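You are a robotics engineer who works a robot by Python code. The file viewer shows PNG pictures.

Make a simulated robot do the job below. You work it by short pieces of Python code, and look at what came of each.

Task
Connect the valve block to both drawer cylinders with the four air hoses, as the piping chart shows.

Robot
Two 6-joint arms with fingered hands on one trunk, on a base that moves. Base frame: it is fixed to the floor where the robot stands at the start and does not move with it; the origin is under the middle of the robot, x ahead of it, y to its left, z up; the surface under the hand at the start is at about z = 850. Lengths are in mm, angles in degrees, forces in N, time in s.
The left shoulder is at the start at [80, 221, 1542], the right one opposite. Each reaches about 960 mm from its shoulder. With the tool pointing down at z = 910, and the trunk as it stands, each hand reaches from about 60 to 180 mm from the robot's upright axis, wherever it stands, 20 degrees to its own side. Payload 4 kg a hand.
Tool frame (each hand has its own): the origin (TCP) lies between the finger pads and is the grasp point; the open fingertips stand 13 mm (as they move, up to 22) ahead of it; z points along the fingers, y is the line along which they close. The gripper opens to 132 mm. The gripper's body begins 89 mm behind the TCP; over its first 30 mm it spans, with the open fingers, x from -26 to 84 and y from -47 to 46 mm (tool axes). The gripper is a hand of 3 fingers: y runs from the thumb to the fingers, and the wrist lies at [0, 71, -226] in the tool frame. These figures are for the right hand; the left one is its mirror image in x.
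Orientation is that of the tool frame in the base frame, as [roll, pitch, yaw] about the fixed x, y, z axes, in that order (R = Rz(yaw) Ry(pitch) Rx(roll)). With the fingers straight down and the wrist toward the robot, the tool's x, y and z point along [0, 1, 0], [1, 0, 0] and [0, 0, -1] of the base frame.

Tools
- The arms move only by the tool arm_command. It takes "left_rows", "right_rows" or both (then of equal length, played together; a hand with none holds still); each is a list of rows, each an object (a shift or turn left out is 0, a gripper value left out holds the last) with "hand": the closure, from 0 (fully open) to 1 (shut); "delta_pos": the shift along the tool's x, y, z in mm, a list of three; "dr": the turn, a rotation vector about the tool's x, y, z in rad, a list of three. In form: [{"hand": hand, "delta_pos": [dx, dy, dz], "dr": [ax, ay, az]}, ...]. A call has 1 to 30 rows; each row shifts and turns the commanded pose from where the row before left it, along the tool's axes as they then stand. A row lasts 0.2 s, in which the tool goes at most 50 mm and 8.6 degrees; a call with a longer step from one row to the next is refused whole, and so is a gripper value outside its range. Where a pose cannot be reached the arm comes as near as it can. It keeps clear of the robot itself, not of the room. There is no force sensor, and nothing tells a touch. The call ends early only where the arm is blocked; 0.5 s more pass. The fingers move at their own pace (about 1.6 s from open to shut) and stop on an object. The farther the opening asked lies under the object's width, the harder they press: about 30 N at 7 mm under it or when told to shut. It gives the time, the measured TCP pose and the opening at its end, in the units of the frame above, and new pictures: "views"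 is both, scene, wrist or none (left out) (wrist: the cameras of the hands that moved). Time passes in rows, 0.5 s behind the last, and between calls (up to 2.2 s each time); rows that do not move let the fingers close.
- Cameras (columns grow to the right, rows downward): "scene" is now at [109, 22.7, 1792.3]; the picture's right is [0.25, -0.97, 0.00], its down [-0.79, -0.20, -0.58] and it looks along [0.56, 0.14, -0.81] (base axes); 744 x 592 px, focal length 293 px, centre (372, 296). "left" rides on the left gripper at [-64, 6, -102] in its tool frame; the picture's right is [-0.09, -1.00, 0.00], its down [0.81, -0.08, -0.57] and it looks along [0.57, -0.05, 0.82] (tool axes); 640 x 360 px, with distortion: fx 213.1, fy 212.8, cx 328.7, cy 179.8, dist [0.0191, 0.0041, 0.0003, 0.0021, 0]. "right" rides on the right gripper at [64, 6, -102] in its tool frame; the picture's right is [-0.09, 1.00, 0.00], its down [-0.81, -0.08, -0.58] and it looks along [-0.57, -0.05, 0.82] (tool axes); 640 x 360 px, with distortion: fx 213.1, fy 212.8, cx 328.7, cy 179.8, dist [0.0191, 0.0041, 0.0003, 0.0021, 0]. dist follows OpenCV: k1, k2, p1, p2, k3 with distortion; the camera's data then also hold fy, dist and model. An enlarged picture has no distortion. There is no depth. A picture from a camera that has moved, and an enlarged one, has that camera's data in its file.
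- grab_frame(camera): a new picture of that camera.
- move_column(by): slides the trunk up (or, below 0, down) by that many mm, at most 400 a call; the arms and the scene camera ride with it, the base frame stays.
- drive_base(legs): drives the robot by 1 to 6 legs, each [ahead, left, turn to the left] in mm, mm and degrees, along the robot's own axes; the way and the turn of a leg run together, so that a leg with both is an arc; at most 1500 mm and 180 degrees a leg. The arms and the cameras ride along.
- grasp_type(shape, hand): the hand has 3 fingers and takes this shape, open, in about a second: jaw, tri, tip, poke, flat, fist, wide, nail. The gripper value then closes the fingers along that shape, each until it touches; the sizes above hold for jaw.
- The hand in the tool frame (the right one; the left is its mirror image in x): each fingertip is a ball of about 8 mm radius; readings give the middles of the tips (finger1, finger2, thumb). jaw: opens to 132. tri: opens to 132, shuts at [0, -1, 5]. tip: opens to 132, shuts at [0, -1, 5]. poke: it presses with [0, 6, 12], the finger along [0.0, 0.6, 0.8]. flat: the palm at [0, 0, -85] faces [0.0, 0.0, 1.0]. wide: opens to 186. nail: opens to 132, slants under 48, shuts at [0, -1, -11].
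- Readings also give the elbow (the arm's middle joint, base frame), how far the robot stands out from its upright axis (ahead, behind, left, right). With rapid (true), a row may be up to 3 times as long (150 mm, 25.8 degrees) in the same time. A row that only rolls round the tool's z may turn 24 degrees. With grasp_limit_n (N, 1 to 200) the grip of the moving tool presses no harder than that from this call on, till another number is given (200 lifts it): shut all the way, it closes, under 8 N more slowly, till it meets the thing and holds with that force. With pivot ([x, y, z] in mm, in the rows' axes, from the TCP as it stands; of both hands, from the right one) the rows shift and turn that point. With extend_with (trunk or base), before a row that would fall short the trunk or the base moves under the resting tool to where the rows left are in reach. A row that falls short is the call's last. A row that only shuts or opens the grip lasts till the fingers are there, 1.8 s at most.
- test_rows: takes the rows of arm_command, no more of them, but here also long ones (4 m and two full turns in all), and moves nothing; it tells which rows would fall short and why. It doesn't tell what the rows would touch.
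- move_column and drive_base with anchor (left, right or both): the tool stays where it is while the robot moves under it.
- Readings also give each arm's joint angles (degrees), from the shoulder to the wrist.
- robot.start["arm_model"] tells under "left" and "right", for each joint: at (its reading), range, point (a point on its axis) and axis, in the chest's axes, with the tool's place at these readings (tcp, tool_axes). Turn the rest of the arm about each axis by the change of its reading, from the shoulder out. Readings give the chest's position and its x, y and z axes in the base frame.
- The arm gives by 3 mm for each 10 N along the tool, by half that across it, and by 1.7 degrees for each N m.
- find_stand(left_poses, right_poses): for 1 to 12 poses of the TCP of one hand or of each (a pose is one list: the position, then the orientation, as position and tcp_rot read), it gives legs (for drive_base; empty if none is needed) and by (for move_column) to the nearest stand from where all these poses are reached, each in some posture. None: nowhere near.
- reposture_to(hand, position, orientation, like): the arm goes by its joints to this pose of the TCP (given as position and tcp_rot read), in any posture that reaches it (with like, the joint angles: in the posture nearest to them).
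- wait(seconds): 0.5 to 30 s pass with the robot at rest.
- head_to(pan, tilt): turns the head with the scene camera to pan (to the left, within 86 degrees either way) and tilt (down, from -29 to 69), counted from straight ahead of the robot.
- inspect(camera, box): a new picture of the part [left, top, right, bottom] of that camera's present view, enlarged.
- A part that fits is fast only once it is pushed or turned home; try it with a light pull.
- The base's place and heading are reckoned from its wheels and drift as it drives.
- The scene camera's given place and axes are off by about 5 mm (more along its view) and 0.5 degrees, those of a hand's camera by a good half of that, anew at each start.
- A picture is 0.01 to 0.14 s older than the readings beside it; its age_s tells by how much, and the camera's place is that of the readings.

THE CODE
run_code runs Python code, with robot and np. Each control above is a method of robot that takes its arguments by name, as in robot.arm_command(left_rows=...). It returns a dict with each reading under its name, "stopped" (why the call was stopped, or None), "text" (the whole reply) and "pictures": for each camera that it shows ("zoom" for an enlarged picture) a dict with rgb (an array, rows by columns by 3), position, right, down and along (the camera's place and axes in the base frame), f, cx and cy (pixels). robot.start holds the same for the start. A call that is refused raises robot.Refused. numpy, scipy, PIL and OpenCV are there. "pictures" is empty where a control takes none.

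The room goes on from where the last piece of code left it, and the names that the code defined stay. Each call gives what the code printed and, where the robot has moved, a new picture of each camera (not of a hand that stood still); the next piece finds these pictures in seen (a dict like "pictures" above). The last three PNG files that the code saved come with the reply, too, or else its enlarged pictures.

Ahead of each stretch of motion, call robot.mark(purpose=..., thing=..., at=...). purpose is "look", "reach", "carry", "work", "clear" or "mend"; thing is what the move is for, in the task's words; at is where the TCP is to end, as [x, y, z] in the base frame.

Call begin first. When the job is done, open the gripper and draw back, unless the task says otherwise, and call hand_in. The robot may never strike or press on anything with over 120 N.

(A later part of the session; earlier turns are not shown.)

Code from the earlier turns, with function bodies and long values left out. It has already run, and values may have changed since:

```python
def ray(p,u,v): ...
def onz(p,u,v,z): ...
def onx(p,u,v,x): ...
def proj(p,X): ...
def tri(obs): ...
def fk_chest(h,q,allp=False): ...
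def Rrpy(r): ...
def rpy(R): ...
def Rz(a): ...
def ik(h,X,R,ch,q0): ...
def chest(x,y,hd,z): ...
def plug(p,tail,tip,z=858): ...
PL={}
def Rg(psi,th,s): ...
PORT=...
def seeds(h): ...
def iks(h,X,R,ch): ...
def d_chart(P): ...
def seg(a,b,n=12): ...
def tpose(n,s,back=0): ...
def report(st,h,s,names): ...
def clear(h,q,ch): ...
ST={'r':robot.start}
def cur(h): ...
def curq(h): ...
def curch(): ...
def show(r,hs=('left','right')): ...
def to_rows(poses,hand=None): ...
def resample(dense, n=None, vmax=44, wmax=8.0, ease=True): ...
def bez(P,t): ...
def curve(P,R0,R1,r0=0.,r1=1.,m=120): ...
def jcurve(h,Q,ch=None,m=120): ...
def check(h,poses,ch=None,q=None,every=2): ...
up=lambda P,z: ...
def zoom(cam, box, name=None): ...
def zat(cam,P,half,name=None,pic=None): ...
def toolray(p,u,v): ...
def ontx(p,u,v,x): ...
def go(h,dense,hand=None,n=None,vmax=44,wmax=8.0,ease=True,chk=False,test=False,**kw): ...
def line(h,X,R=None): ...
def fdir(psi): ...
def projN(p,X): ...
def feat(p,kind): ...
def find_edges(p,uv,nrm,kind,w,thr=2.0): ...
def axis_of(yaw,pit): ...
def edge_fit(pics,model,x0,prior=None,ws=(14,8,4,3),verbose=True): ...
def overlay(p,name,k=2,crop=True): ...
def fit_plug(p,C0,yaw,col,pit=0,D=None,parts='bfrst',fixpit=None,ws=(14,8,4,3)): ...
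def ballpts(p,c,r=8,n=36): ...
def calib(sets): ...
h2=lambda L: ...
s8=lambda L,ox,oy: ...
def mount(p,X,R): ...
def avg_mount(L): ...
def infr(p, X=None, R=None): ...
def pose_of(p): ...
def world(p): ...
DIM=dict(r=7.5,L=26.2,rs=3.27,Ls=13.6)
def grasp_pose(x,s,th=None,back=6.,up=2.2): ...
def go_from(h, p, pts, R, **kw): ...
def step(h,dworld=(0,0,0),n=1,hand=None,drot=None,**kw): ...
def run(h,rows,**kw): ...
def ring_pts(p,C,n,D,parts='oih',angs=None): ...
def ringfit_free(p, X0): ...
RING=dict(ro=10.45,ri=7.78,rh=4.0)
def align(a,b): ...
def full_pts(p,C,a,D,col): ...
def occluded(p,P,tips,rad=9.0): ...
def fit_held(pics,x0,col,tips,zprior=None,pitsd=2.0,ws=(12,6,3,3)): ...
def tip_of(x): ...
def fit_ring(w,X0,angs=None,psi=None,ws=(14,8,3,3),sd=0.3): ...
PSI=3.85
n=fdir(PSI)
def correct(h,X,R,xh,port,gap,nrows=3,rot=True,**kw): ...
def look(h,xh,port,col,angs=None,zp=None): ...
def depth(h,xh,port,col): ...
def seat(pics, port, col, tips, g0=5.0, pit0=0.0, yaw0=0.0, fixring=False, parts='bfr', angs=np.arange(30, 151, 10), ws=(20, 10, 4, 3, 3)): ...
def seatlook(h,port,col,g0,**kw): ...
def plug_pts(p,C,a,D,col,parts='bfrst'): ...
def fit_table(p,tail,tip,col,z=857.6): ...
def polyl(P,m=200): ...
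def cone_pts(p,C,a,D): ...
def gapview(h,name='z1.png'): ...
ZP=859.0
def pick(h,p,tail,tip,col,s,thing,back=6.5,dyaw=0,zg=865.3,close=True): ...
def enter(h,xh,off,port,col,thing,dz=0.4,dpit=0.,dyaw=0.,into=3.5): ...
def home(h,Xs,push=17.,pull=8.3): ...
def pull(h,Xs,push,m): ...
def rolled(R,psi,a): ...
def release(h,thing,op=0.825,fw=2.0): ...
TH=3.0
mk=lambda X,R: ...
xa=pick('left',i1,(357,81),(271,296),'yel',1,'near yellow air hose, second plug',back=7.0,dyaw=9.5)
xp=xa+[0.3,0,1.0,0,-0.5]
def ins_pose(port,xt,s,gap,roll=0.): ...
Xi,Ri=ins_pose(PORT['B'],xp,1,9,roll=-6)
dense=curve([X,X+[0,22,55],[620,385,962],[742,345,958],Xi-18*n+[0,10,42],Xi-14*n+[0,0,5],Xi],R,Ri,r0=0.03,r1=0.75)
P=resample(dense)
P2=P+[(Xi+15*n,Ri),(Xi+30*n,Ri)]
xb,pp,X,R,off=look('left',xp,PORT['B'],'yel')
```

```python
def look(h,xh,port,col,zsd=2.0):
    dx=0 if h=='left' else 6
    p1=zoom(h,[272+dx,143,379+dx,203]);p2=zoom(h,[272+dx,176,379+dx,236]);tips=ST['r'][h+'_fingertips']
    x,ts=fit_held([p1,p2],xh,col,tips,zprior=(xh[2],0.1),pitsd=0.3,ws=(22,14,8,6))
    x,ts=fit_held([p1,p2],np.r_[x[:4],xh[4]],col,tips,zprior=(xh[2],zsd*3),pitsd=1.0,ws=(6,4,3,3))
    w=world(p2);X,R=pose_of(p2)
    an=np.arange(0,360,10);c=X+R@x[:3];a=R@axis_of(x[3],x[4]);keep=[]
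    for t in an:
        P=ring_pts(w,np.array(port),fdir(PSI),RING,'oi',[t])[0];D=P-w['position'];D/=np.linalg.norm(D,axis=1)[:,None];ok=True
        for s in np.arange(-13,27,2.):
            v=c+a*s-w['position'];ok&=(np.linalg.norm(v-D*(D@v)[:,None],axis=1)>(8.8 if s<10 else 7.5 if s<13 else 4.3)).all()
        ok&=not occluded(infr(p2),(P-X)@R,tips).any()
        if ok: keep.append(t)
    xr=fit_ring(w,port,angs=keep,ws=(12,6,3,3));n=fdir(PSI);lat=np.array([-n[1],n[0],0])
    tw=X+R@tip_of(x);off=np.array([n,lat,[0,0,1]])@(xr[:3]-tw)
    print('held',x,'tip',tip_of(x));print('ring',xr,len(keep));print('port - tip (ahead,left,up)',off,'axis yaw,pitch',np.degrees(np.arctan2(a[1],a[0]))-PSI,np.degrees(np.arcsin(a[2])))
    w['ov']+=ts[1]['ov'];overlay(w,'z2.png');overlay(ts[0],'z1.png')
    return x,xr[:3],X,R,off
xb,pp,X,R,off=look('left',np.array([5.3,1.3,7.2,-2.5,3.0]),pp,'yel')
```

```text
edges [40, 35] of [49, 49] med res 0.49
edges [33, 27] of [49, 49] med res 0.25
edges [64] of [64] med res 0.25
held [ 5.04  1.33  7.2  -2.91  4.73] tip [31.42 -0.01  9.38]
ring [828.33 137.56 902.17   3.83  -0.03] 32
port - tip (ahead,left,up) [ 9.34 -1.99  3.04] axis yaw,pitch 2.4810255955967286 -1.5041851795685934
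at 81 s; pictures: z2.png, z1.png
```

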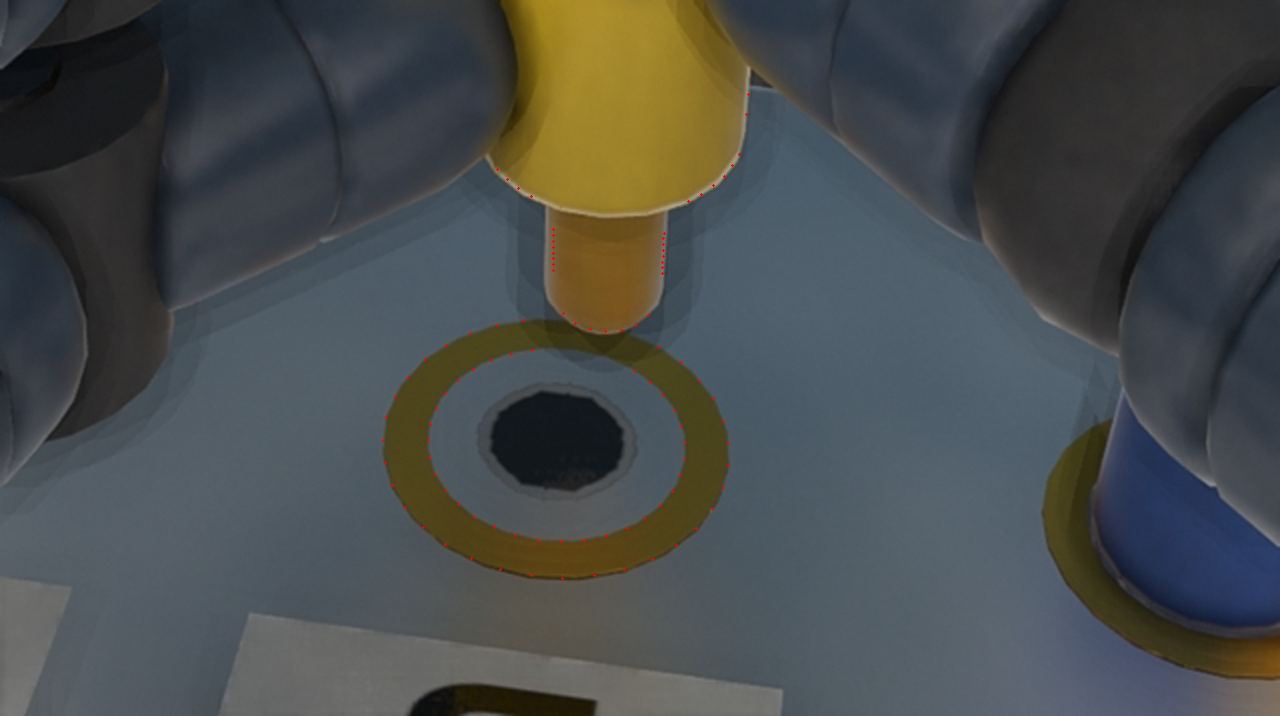

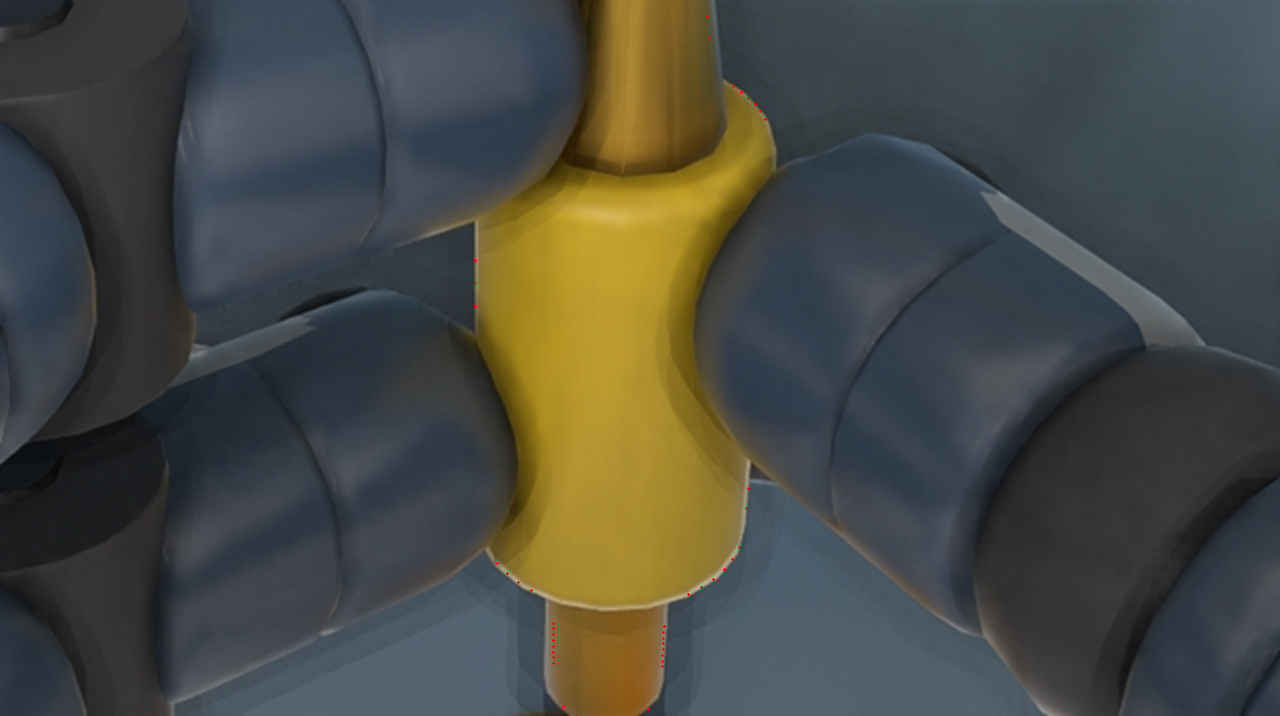

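```python
Xs=enter('left',xb,off+[0,0.1,0],pp,'yel','near yellow air hose plug into valve port B',dz=0.2,dpit=-1.0,dyaw=-2.2)
```

```text
t 81.7 stopped None base [245.2, 341.1, -30.6] chest [247.5, 338.6, 1577.0]
  left [798.5, 137.7, 908.1] [174.1, -4.4, 1.7] w 9.4 q [-17.6, 28.4, 0.0, 46.7, -24.4, -99.4, -37.5] tips [[-12.1, 11.6, 5.1], [11.4, 14.2, 5.1], [0.1, -9.0, 3.1]]
moved 12.280579411216968 of 12.842147578305593
at 82 s; pictures: scene, left, z1.png
```

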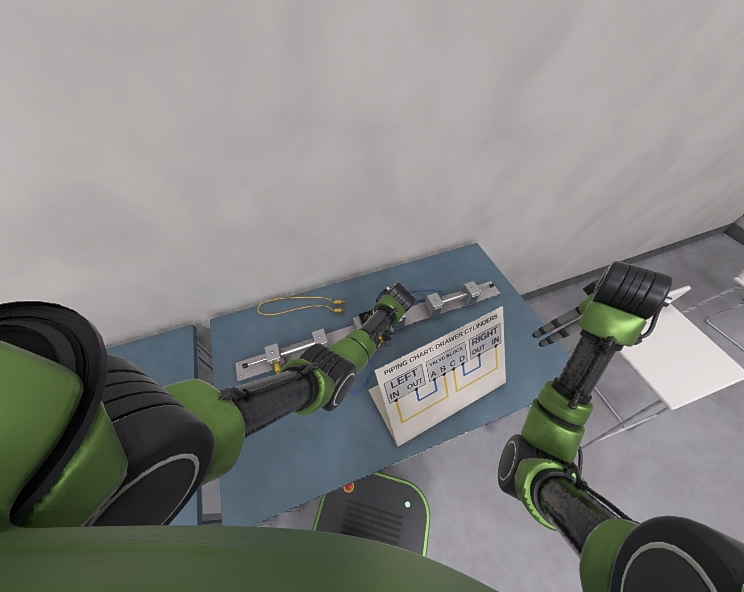

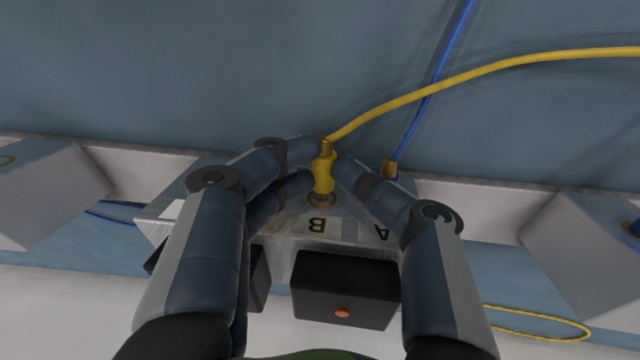

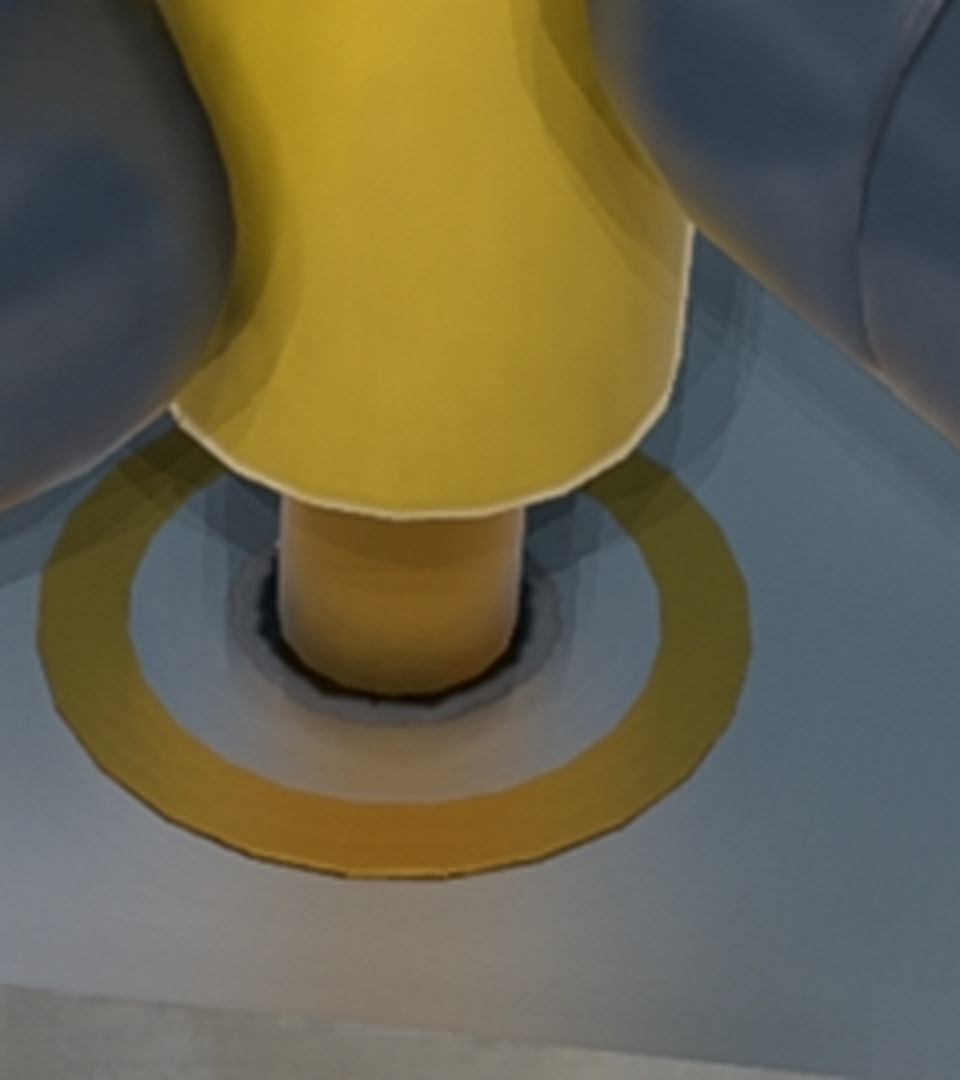

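```python
m=home('left',Xs,16.3)
```

```text
t 83.2 stopped None base [245.1, 341.1, -30.6] chest [246.4, 338.1, 1576.5]
  left [809.4, 139.2, 907.8] [174.2, -3.9, 1.4] w 9.6 q [-16.5, 31.0, 0.0, 42.2, -24.6, -97.4, -38.1] tips [[-12.0, 13.1, 4.8], [11.4, 14.2, 5.1], [0.1, -9.0, 3.1]]
moved 11.008996230215208 of 16.3
at 83 s; pictures: scene, left, z1.png
```

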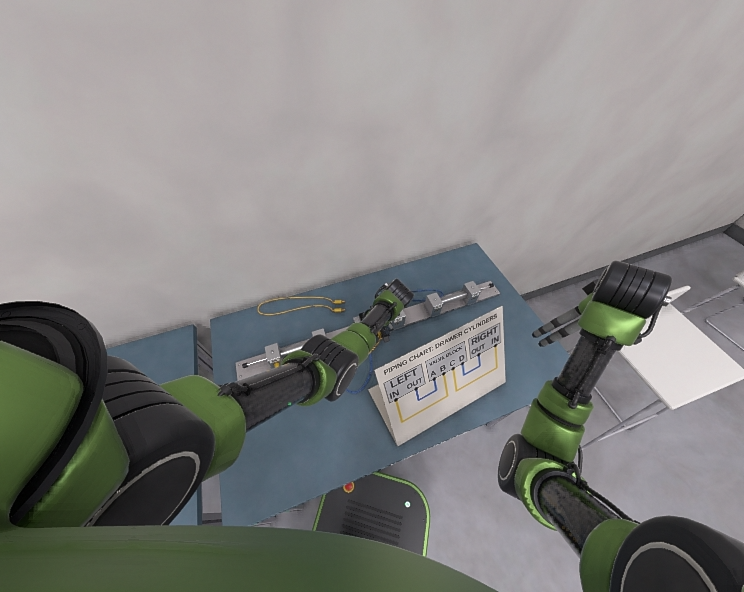

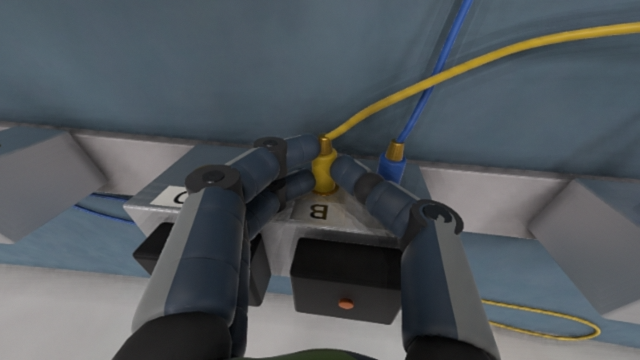

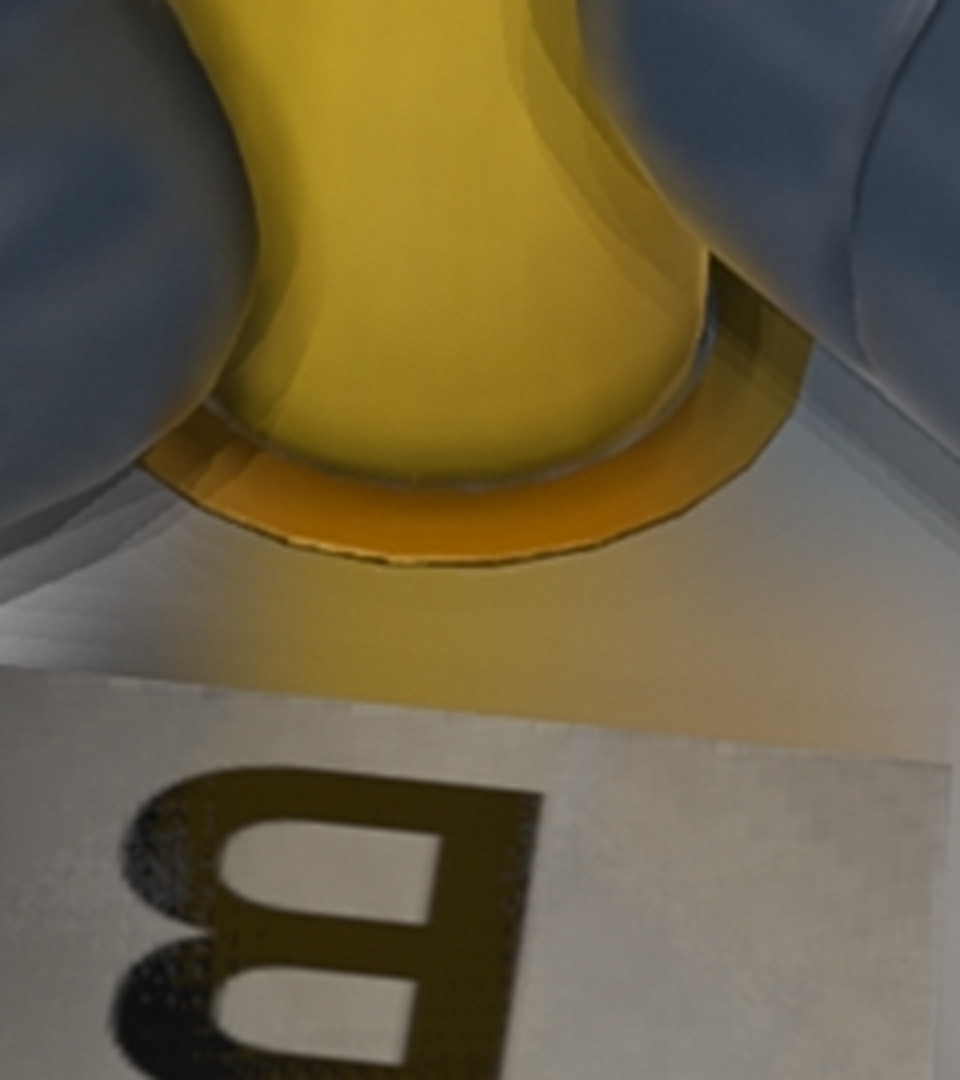

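```python
pull('left',Xs,16.3,m)
s2=zoom('scene',[250,280,360,335],'z2.png');s3=zoom('scene',[380,275,470,320],'z3.png')
```

```text
t 84.2 stopped None base [245.4, 341.1, -30.6] chest [248.1, 337.7, 1576.8]
  left [808.1, 138.6, 909.2] [174.0, -4.4, 1.7] w 9.5 q [-16.9, 29.9, 0.0, 44.5, -24.7, -98.2, -37.7] tips [[-12.0, 13.1, 4.8], [11.4, 14.2, 5.1], [0.1, -9.0, 3.1]]
now at 9.016586094141436 commanded 9.008996230215208
at 84 s; pictures: scene, z1.png, z2.png, z3.png
```

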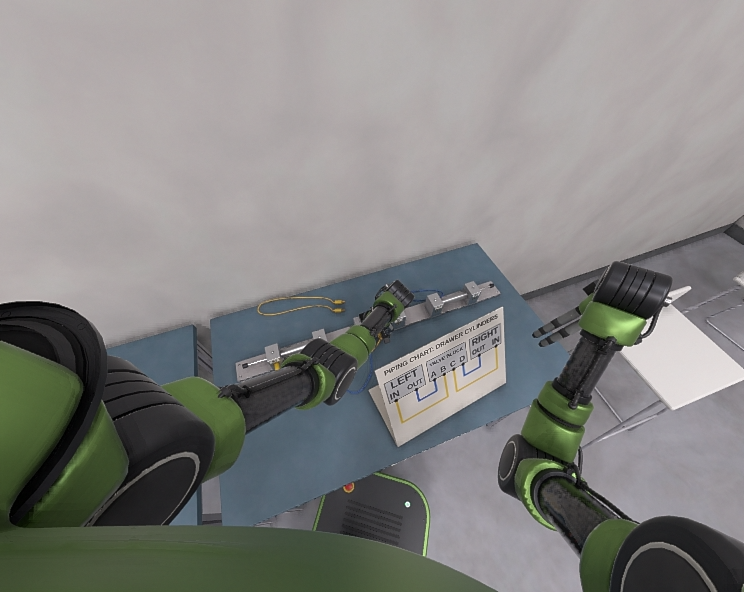

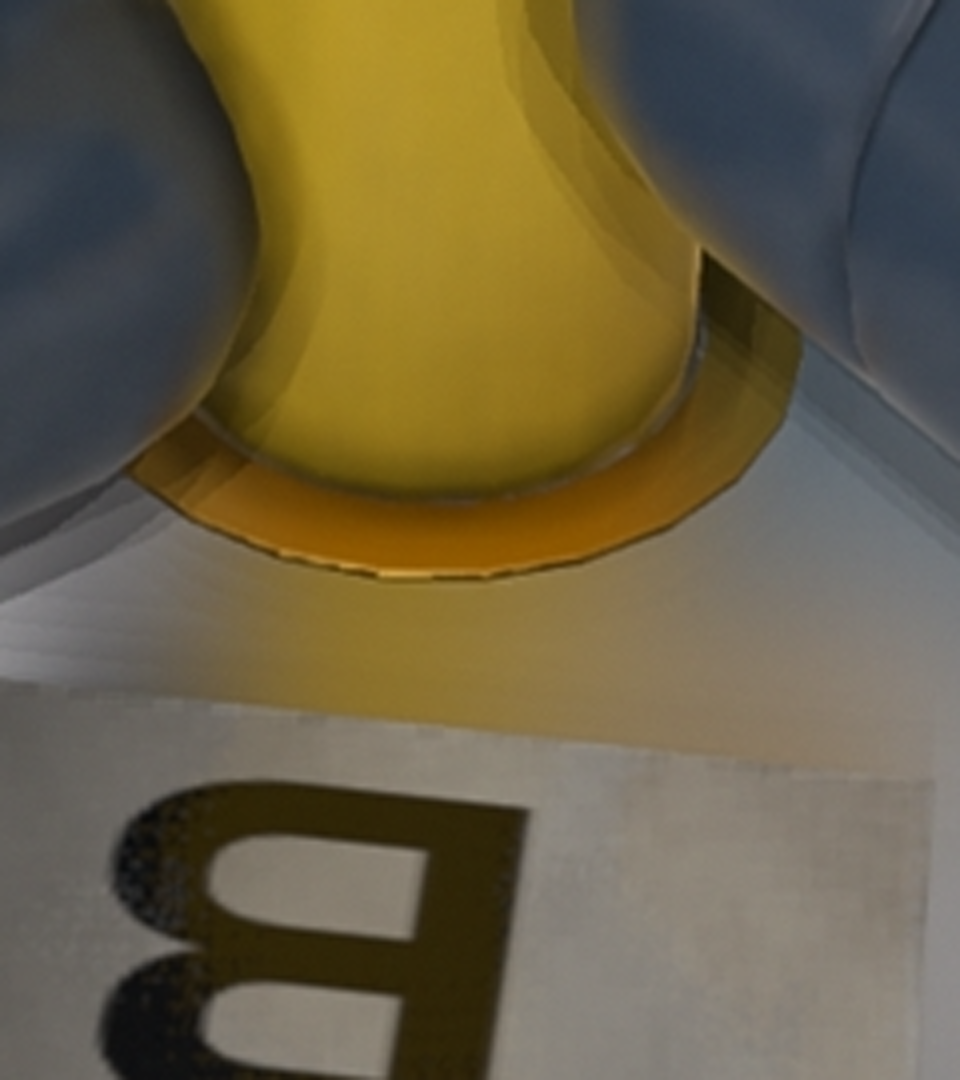

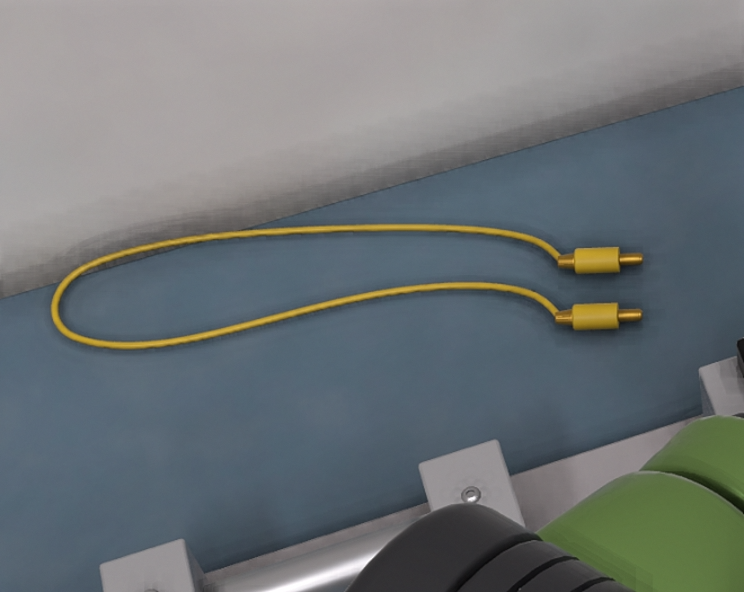

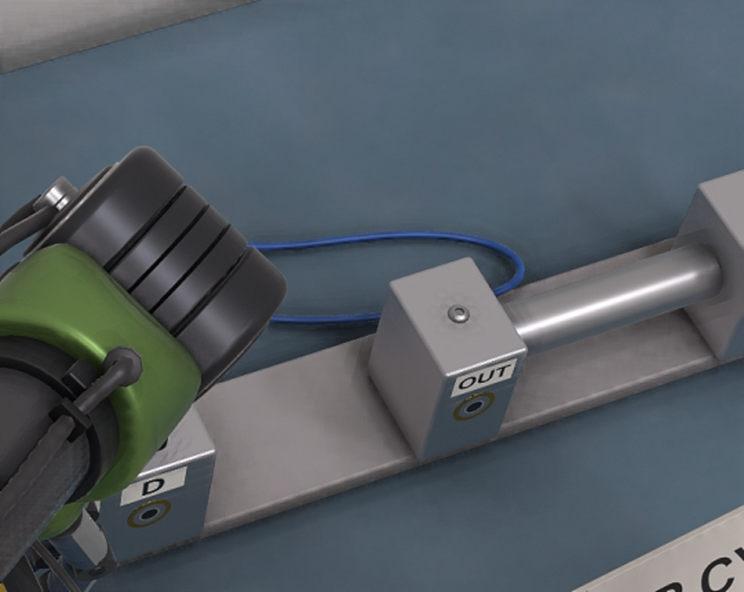

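```python
print('scene check',onz(s3,150,513,901.7),onz(s3,473,407,901.7))
lat=np.array([-n[1],n[0],0])
PORT['C']=PORT['B']-40*lat;PORT['D']=PORT['B']-80*lat;PORT['ROUT']=PORT['B']-240*lat;PORT['RIN']=PORT['B']-400*lat;print(PORT)
PL['y1']=plug(s2,(559,261),(643,259),ZP);PL['y2']=plug(s2,(556,318),(642,314),ZP);print(PL['y1'],PL['y2'])
TH=4.0
chl=(curch()[0]-[0,0,80],curch()[1])
for nm in ('y1','y2'):
  for dy in (0,5):
    Xg,Rgr=grasp_pose(np.r_[PL[nm][0]+[-3,-4,0],PL[nm][1]+dy],1);Xg[2]=865
    for z,ch in ((0,chl),(70,chl),(150,curch())):
        q,e=ik('left',Xg+[0,0,z],Rgr,ch,[6,40,0,30,-7,-29,-160]);print(nm,dy,z,q.round(),round(e,1),clear('left',q,ch)[:2])
print(clear('right',curq('right'),chl))
```

```text
scene check [841.4   60.44 901.7 ] [853.11 -98.65 901.7 ]
{'LIN': array([803.2, 496.6, 901.5]), 'LOUT': array([813.4, 336.8, 901.5]), 'A': array([823.8, 176.7, 901.6]), 'B': array([827.5, 137.7, 901.7]), 'C': array([830.19,  97.79, 901.7 ]), 'D': array([832.87,  57.88, 901.7 ]), 'ROUT': array([ 843.61, -101.76,  901.7 ]), 'RIN': array([ 854.36, -261.4 ,  901.7 ])}
(array([1025.2 ,  246.46,  859.  ]), np.float64(-104.51030939776152), np.float64(49.77249274951608)) (array([986.8 , 256.12, 859.  ]), np.float64(-102.98669323000837), np.float64(49.923130600601525))
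y1 0 0 [  10.   37.    0.   37.   -2.  -34. -171.] 0.0 ('el', 125)
y1 0 70 [  10.   32.    0.   57.   -1.  -49. -171.] 0.0 ('el', 120)
y1 0 150 [  10.   32.    0.   57.   -1.  -49. -171.] 0.0 ('el', 163)
y1 5 0 [   9.   37.    0.   38.   -8.  -35. -161.] 0.0 ('el', 122)
y1 5 70 [   9.   32.    0.   58.   -6.  -50. -164.] 0.0 ('el', 117)
y1 5 150 [   9.   32.    0.   58.   -6.  -50. -164.] 0.0 ('el', 161)
y2 0 0 [   9.   27.    0.   55.   -4.  -41. -168.] 0.0 ('el', 118)
y2 0 70 [   9.   24.    0.   70.   -3.  -54. -169.] 0.0 ('el', 120)
y2 0 150 [   9.   24.    0.   70.   -3.  -54. -169.] 0.0 ('el', 154)
y2 5 0 [   8.   26.    0.   55.   -9.  -42. -159.] 0.0 ('el', 116)
y2 5 70 [   8.   24.    0.   70.   -8.  -55. -162.] 0.0 ('el', 119)
y2 5 150 [   8.   24.    0.   70.   -8.  -55. -162.] 0.0 ('el', 153)
('fing', 132, array([ 303.,   12., 1147.]))
at 84 s; pictures: none, as the robot has not moved
```

```python
Rh=Rg(-98,TH,1);Xh=np.array([1003,253,1018.])
X,R=cur('left');mk=lambda X,R:curve([X,X-3*n+[0,0,16],X-14*n+[0,4,50],[800,215,1005],[920,255,1030],Xh],R,Rh,r0=0.12,r1=0.95)
rows=go('left',mk(X,R),chk=True,test=True)
```

```text
0 [808. 139. 909.] [-17, 31, 0, 43, -25, -97, -38] e 0.0 ('fore', 53)
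2 [803. 139. 931.] [-17, 27, 0, 53, -27, -101, -45] e 0.0 ('fore', 48)
4 [798. 142. 948.] [-18, 22, 0, 63, -33, -99, -60] e 0.0 ('fore', 41)
6 [796. 159. 968.] [-18, 16, 0, 75, -36, -95, -76] e 0.0 ('fore', 43)
8 [800. 192. 990.] [-14, 10, 0, 86, -36, -88, -94] e 0.0 ('fore', 60)
10 [ 829.  221. 1009.] [-8, 8, 0, 92, -32, -79, -114] e 0.0 ('fore', 89)
12 [ 886.  242. 1022.] [-1, 12, 0, 89, -23, -69, -135] e 0.0 ('fore', 122)
14 [ 958.  252. 1023.] [6, 21, 0, 77, -10, -59, -157] e 0.0 ('el', 151)
16 [1003.  253. 1018.] [8, 28, 0, 65, -7, -53, -162] e 0.0 ('el', 154)
16 every row is in reach
left fingertips at the last pose, as now bent (base frame): [[991.0, 267.0, 1014.0], [987.0, 244.0, 1015.0], [1012.0, 252.0, 1016.0]]
at 84 s; pictures: scene
```

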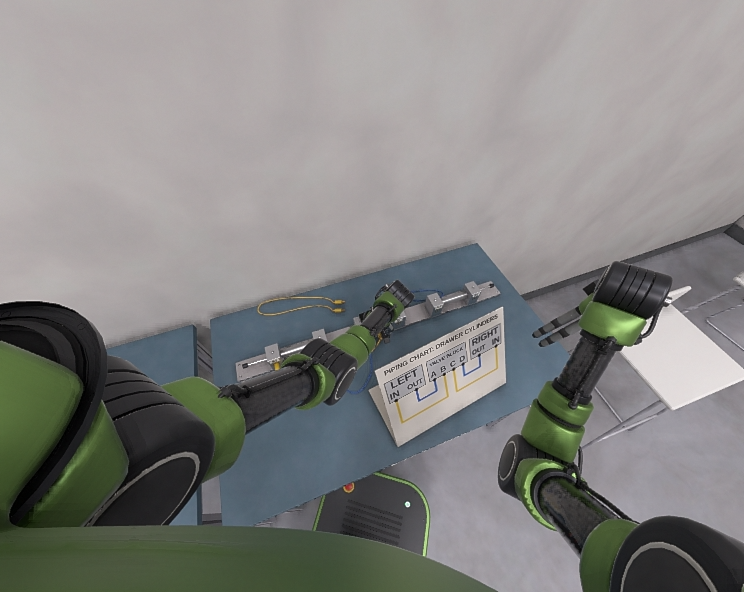

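```python
release('left','near yellow air hose plug in valve port B',op=0.835,fw=1.2)
X,R=cur('left')
robot.mark(purpose='reach',thing='far yellow air hose plug',at=Xh.tolist())
go('left',curve([X,X-4*n+[0,0,16],X-18*n+[0,4,52],[795,215,1008],[920,255,1032],Xh],R,Rh,r0=0.12,r1=0.95),hand=0.825)
s1=zoom('scene',[235,300,420,450],'z1.png');i1=zat('left',[1005,250,859],90,'z2.png')
```

```text
t 86.6 stopped None base [245.2, 341.1, -30.6] chest [248.2, 337.8, 1577.5]
  left [809.9, 138.8, 910.8] [174.0, -4.4, 1.7] w 21.7 q [-16.8, 29.6, 0.0, 45.0, -24.7, -98.5, -37.9] tips [[-11.7, 18.3, 5.2], [11.3, 18.6, 5.0], [0.8, -21.0, 3.9]]
t 91.2 stopped None base [245.2, 341.1, -30.6] chest [248.7, 339.3, 1576.3]
  left [1001.9, 254.2, 1018.7] [180.0, -4.0, -97.9] w 23.0 q [8.1, 26.7, 0.0, 67.2, -7.9, -54.2, -161.5] tips [[-11.7, 18.3, 5.2], [11.3, 18.6, 5.0], [0.0, -20.9, 3.2]]
at 91 s; pictures: scene, left, z1.png, z2.png
```

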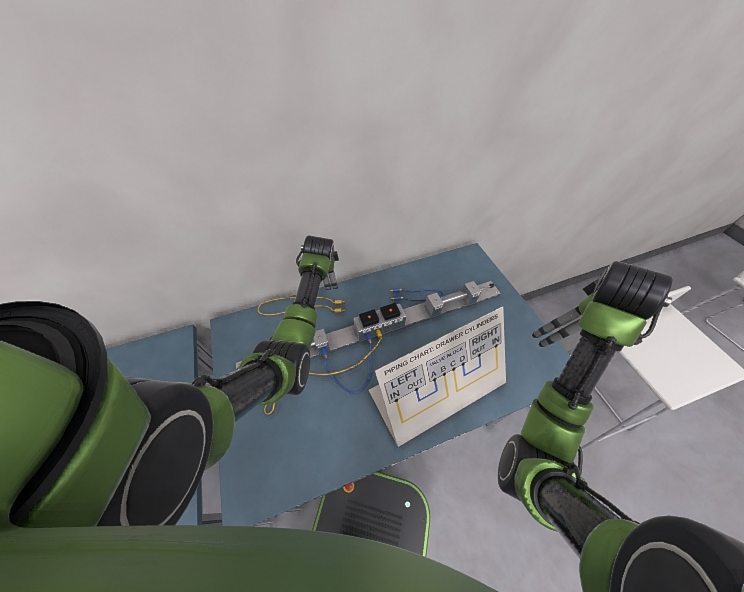

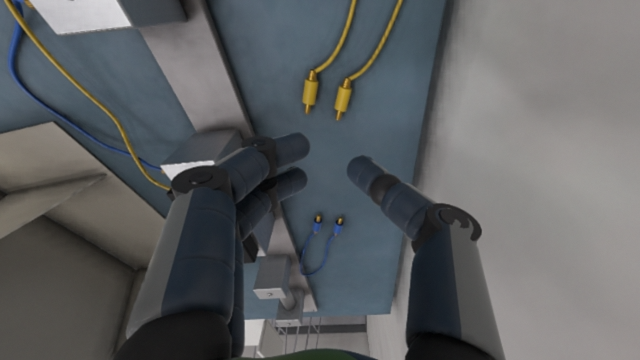

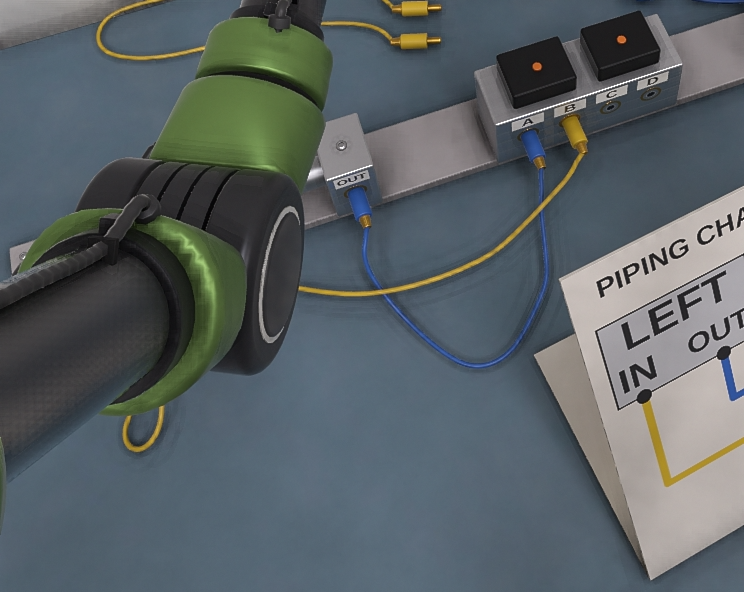

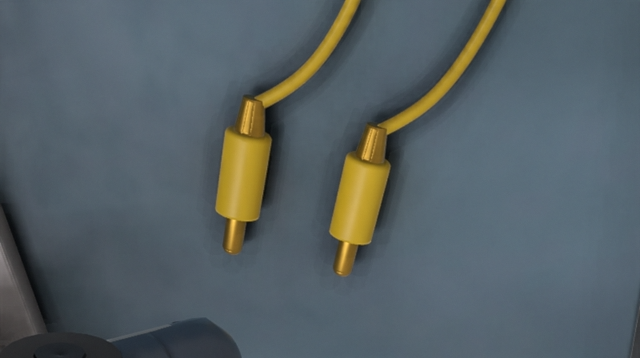

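```python
xy2=fit_table(i1,(253,101),(231,252),'yel',z=ZP);xy1=fit_table(i1,(377,128),(342,274),'yel',z=ZP);print(xy2,xy1)
xt0=np.array([6.5,0.5,7.2,-2,TH])
for dz in (-35,-50,-65,-80):
    ch=(curch()[0]+[0,0,dz],curch()[1]);print('dz',dz)
    for xx in (xy2,xy1):
        x_=xx.copy();x_[3]+=3;Xg,Rgr=grasp_pose(x_,1);Xg[2]=865
        q,e=ik('left',Xg,Rgr,ch,[6,40,0,30,-7,-29,-160]);print('  pick',q.round(),round(e,1))
    for ro in (0,-6):
        for g,up_ in ((22,35),(9,0),(-20,0)):
            Xi,Ri=ins_pose(PORT['C'],xt0,1,g,roll=ro);q,e=ik('left',Xi+[0,0,up_],Ri,ch,[-17,30,0,46,-30,-108,-38]);print('  C',ro,g,q.round(),round(e,1),clear('left',q,ch)[:2])
```

```text
edges [76] of [79] med res 0.02
edges [75] of [79] med res 0.06
[ 981.07  253.04  859.   -104.15    0.  ] [1019.3   243.34  859.   -104.12    0.  ]
dz -35
  pick [   8.   30.    0.   42.   -8.  -32. -162.] 0.0
  pick [   9.   46.    0.   12.  -12.  -17. -157.] 5.4
  C 0 22 [ -23.   34.    0.   48.  -26. -113.  -36.] 0.0 ('fore', 39)
  C 0 9 [ -22.   40.    0.   32.  -25. -103.  -32.] 0.0 ('fore', 45)
  C 0 -20 [-20.  50.   0.  12. -26. -93. -30.] 2.1 ('fore', 81)
  C -6 22 [ -22.   29.    0.   58.  -23. -112.  -38.] 0.0 ('fore', 29)
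  C -6 9 [ -21.   33.    0.   46.  -23. -104.  -35.] 0.0 ('fore', 29)
  C -6 -20 [-19.  38.   0.  37. -23. -99. -36.] 0.0 ('fore', 52)
dz -50
  pick [   8.   28.    0.   47.   -7.  -35. -163.] 0.0
  pick [   9.   42.    0.   22.   -9.  -24. -161.] 0.0
  C 0 22 [ -23.   34.    0.   51.  -27. -115.  -38.] 4.3 ('fore', 28)
  C 0 9 [ -22.   38.    0.   38.  -26. -107.  -34.] 0.0 ('fore', 32)
  C 0 -20 [ -20.   44.    0.   26.  -26. -101.  -34.] 0.0 ('fore', 62)
  C -6 22 [ -22.   29.    0.   61.  -24. -115.  -39.] 0.0 ('fore', 18)
  C -6 9 [ -21.   32.    0.   50.  -23. -107.  -37.] 0.0 ('fore', 17)
  C -6 -20 [ -19.   36.    0.   42.  -24. -103.  -37.] 0.0 ('fore', 38)
dz -65
  pick [   8.   27.    0.   52.   -6.  -39. -164.] 0.0
  pick [   9.   38.    0.   33.   -7.  -31. -163.] 0.0
  C 0 22 [ -23.   34.    0.   52.  -27. -115.  -39.] 14.8 ('fore', 18)
  C 0 9 [ -22.   36.    0.   44.  -26. -111.  -36.] 0.0 ('fore', 19)
  C 0 -20 [ -20.   41.    0.   34.  -27. -106.  -36.] 0.0 ('fore', 44)
  C -6 22 [ -22.   28.    0.   64.  -24. -115.  -40.] 8.1 ('fore', 6)
  C -6 9 [ -21.   31.    0.   54.  -24. -110.  -38.] 0.0 ('fore', 6)
  C -6 -20 [ -19.   35.    0.   47.  -24. -106.  -39.] 0.0 ('fore', 26)
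dz -80
  pick [   8.   26.    0.   56.   -6.  -42. -164.] 0.0
  pick [   9.   36.    0.   40.   -6.  -35. -164.] 0.0
  C 0 22 [ -23.   34.    0.   54.  -28. -115.  -41.] 25.2 ('fore', 6)
  C 0 9 [ -22.   35.    0.   48.  -27. -114.  -38.] 0.0 ('fore', 6)
  C 0 -20 [ -20.   40.    0.   40.  -27. -109.  -38.] 0.0 ('fore', 29)
  C -6 22 [ -22.   27.    0.   66.  -25. -115.  -42.] 17.7 ('fore', -4)
  C -6 9 [ -21.   30.    0.   57.  -24. -112.  -39.] 0.0 ('fore', -4)
  C -6 -20 [ -19.   34.    0.   51.  -25. -109.  -40.] 0.0 ('fore', 15)
at 91 s; pictures: none, as the robot has not moved
```

```python
robot.mark(purpose='reach',thing='far yellow air hose plug',at=[1002,254,984])
show(robot.move_column(by=-35),('left',))
i1=zat('left',xy2[:3],60,'z1.png');w=world(i1);a=fdir(xy2[3])
print(projN(w,[xy2[:3]-23*a,xy2[:3]+26*a]))
```

```text
t 92.4 stopped None base [245.2, 341.1, -30.6] chest [248.5, 339.3, 1541.5]
  left [1002.1, 253.4, 983.5] [-179.9, -4.0, -97.9] w 23.0 q [8.1, 26.6, 0.0, 67.3, -7.9, -54.3, -161.5] tips [[-11.7, 18.3, 5.2], [11.3, 18.6, 5.0], [0.0, -20.9, 3.2]]
[[328.    61.67]
 [293.43 306.29]]
at 92 s; pictures: scene, right, left, z1.png
```

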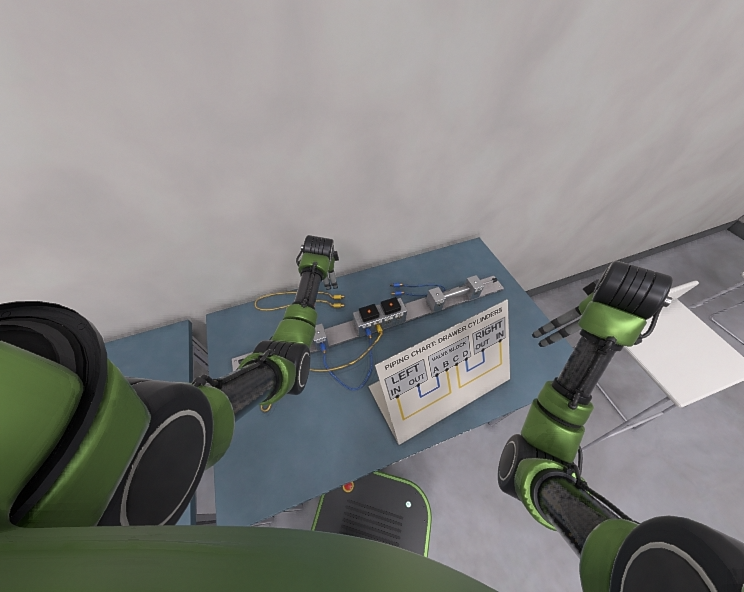

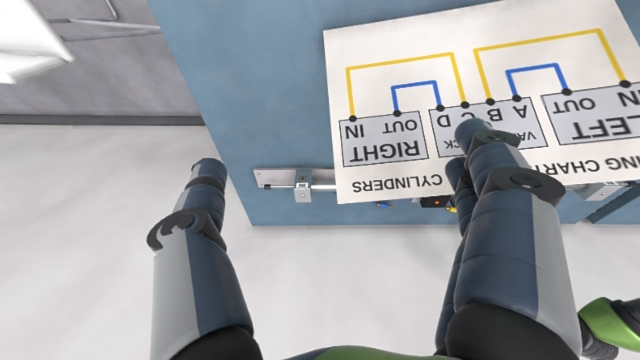

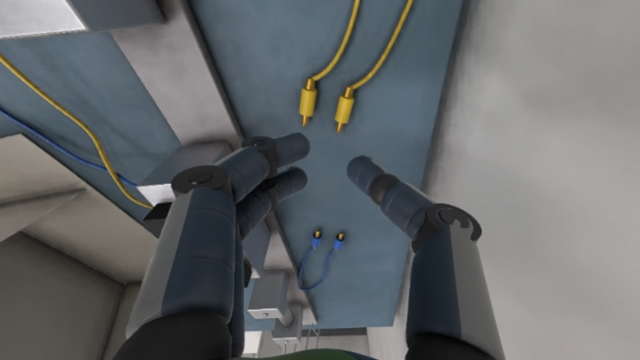

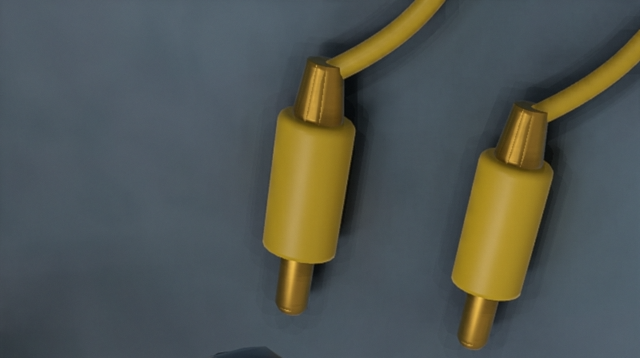

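```python
xa=pick('left',i1,(324,66),(290,311),'yel',1,'far yellow air hose plug',back=7.0,dyaw=2)
```

```text
edges [79] of [79] med res 0.17
plug [ 980.53  252.76  859.   -104.38    0.  ]
t 95.5 stopped None base [245.2, 341.1, -30.6] chest [248.8, 339.0, 1541.4]
  left [980.7, 261.8, 864.3] [179.9, -3.7, -102.3] w 9.6 q [8.5, 28.2, 0.0, 44.5, -6.2, -32.7, -164.8] tips [[-11.7, 9.3, 5.1], [11.8, 11.8, 4.9], [0.0, -11.7, 2.6]]
expected [ 8.55 -1.43  6.35]
edges [49] of [50] med res 0.11
[ 8.01 -1.4   6.04 -1.83  4.41] [34.42 -2.25  8.08]
at 96 s; pictures: scene, left, z1.png
```

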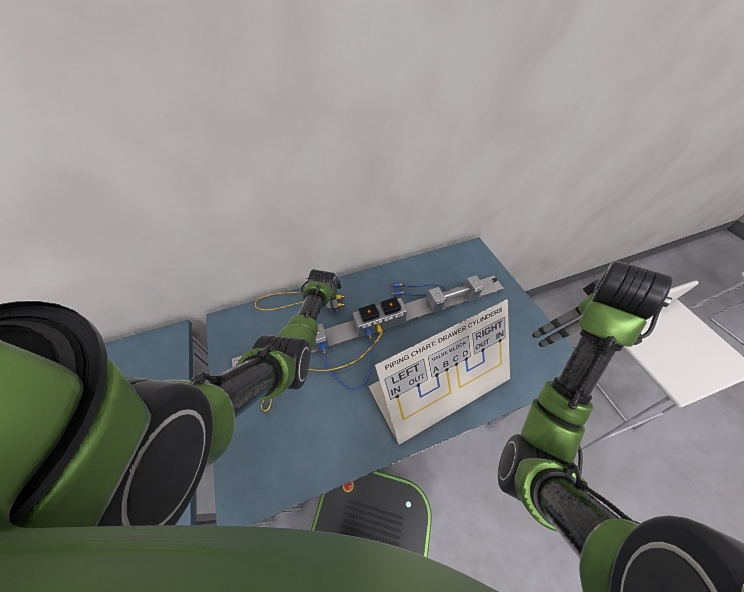

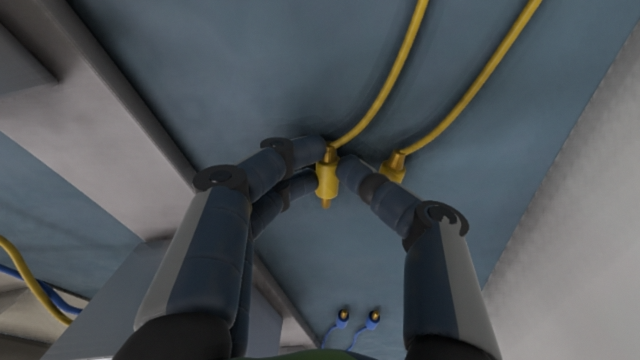

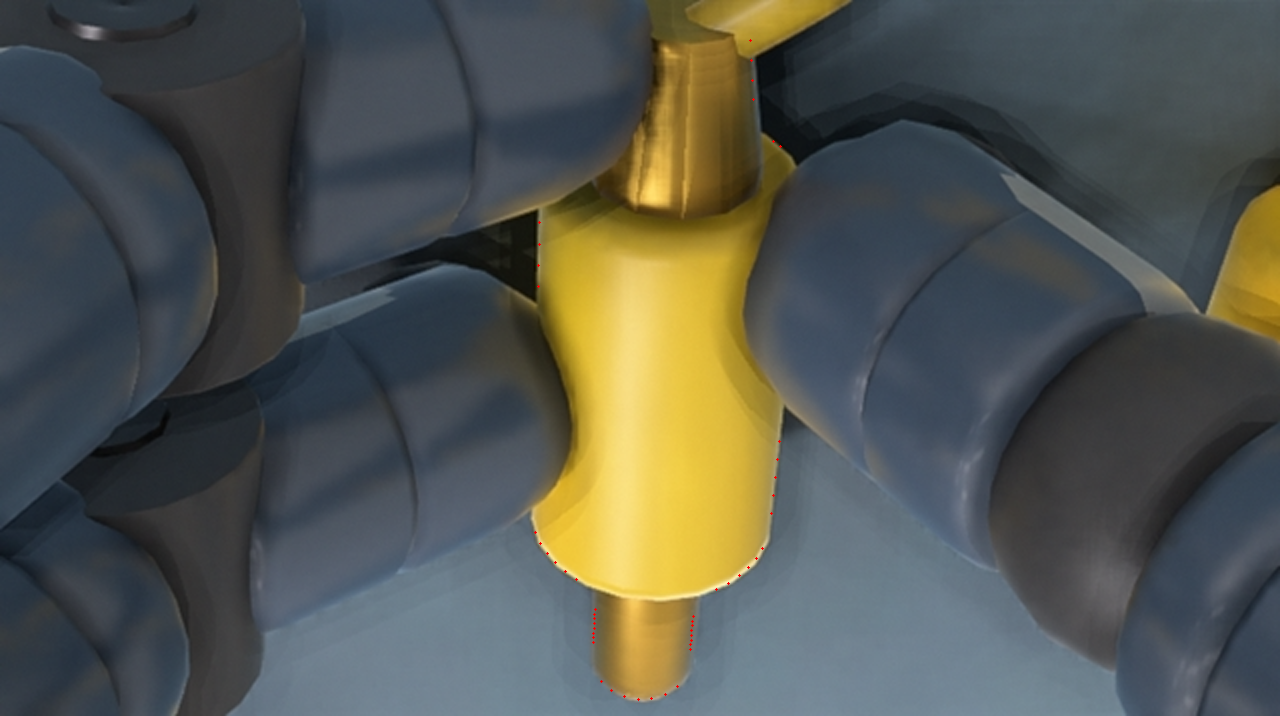

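```python
PORT['C']=np.array([831.0,97.7,901.9])
xp=xa+[0.2,0,0.8,0,0]
Xi,Ri=ins_pose(PORT['C'],xp,1,9,roll=-4);X,R=cur('left');print(Xi)
dense=curve([X,X+[-4,0,80],[900,262,1005],[765,268,990],[752,175,950],Xi-14*n+[0,4,36],Xi-10*n+[0,0,3],Xi],R,Ri,r0=0.12,r1=0.8)
P=resample(dense);P2=P+[(Xi+15*n,Ri),(Xi+30*n,Ri)];check('left',P2,every=1)
print(robot.test_rows(left_rows=to_rows(P2))['text'])
```

```text
[786.89  94.04 908.16]
0 [981. 262. 864.] [9, 29, 0, 42, -6, -32, -165] e 0.0 ('el', 137)
1 [980. 262. 879.] [9, 27, 0, 48, -6, -36, -166] e 0.0 ('el', 136)
2 [974. 262. 911.] [8, 24, 0, 59, -5, -43, -166] e 0.0 ('el', 136)
3 [959. 262. 951.] [8, 20, 0, 71, -5, -52, -166] e 0.0 ('el', 140)
4 [937. 262. 975.] [6, 17, 0, 80, -11, -59, -156] e 0.0 ('fore', 134)
5 [911. 262. 990.] [4, 14, 0, 87, -17, -65, -146] e 0.0 ('fore', 125)
6 [879. 263. 998.] [1, 10, 0, 94, -23, -71, -137] e 0.0 ('fore', 114)
7 [842. 265. 998.] [-3, 6, 0, 99, -28, -77, -127] e 0.0 ('fore', 102)
8 [804. 264. 993.] [-7, 2, 0, 103, -32, -83, -117] e 0.0 ('fore', 86)
9 [778. 254. 986.] [-11, 1, 0, 103, -36, -88, -107] e 0.0 ('fore', 67)
10 [762. 235. 976.] [-15, 2, 0, 100, -38, -94, -96] e 0.0 ('fore', 46)
11 [757. 208. 964.] [-18, 6, 0, 94, -38, -99, -86] e 0.0 ('fore', 27)
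12 [756. 181. 955.] [-20, 10, 0, 87, -38, -103, -76] e 0.0 ('fore', 14)
13 [758. 155. 949.] [-22, 15, 0, 79, -36, -106, -67] e 0.0 ('fore', 9)
14 [764. 131. 947.] [-23, 20, 0, 71, -33, -109, -58] e 0.0 ('fore', 11)
15 [769. 112. 943.] [-23, 25, 0, 64, -30, -111, -49] e 0.0 ('fore', 17)
16 [773. 100. 937.] [-23, 29, 0, 56, -26, -111, -40] e 0.0 ('fore', 25)
17 [777.  94. 919.] [-23, 32, 0, 48, -24, -108, -35] e 0.0 ('fore', 28)
18 [787.  94. 908.] [-22, 35, 0, 41, -24, -104, -34] e 0.0 ('fore', 33)
19 [802.  95. 908.] [-21, 37, 0, 37, -24, -101, -34] e 0.0 ('fore', 45)
20 [817.  96. 908.] [-19, 41, 0, 31, -24, -98, -34] e 0.0 ('fore', 60)
every row is in reach
left fingertips at the last pose, as now bent (base frame): [[806.0, 86.0, 904.0], [830.0, 84.0, 906.0], [817.0, 107.0, 905.0]]
at 96 s; pictures: scene
```

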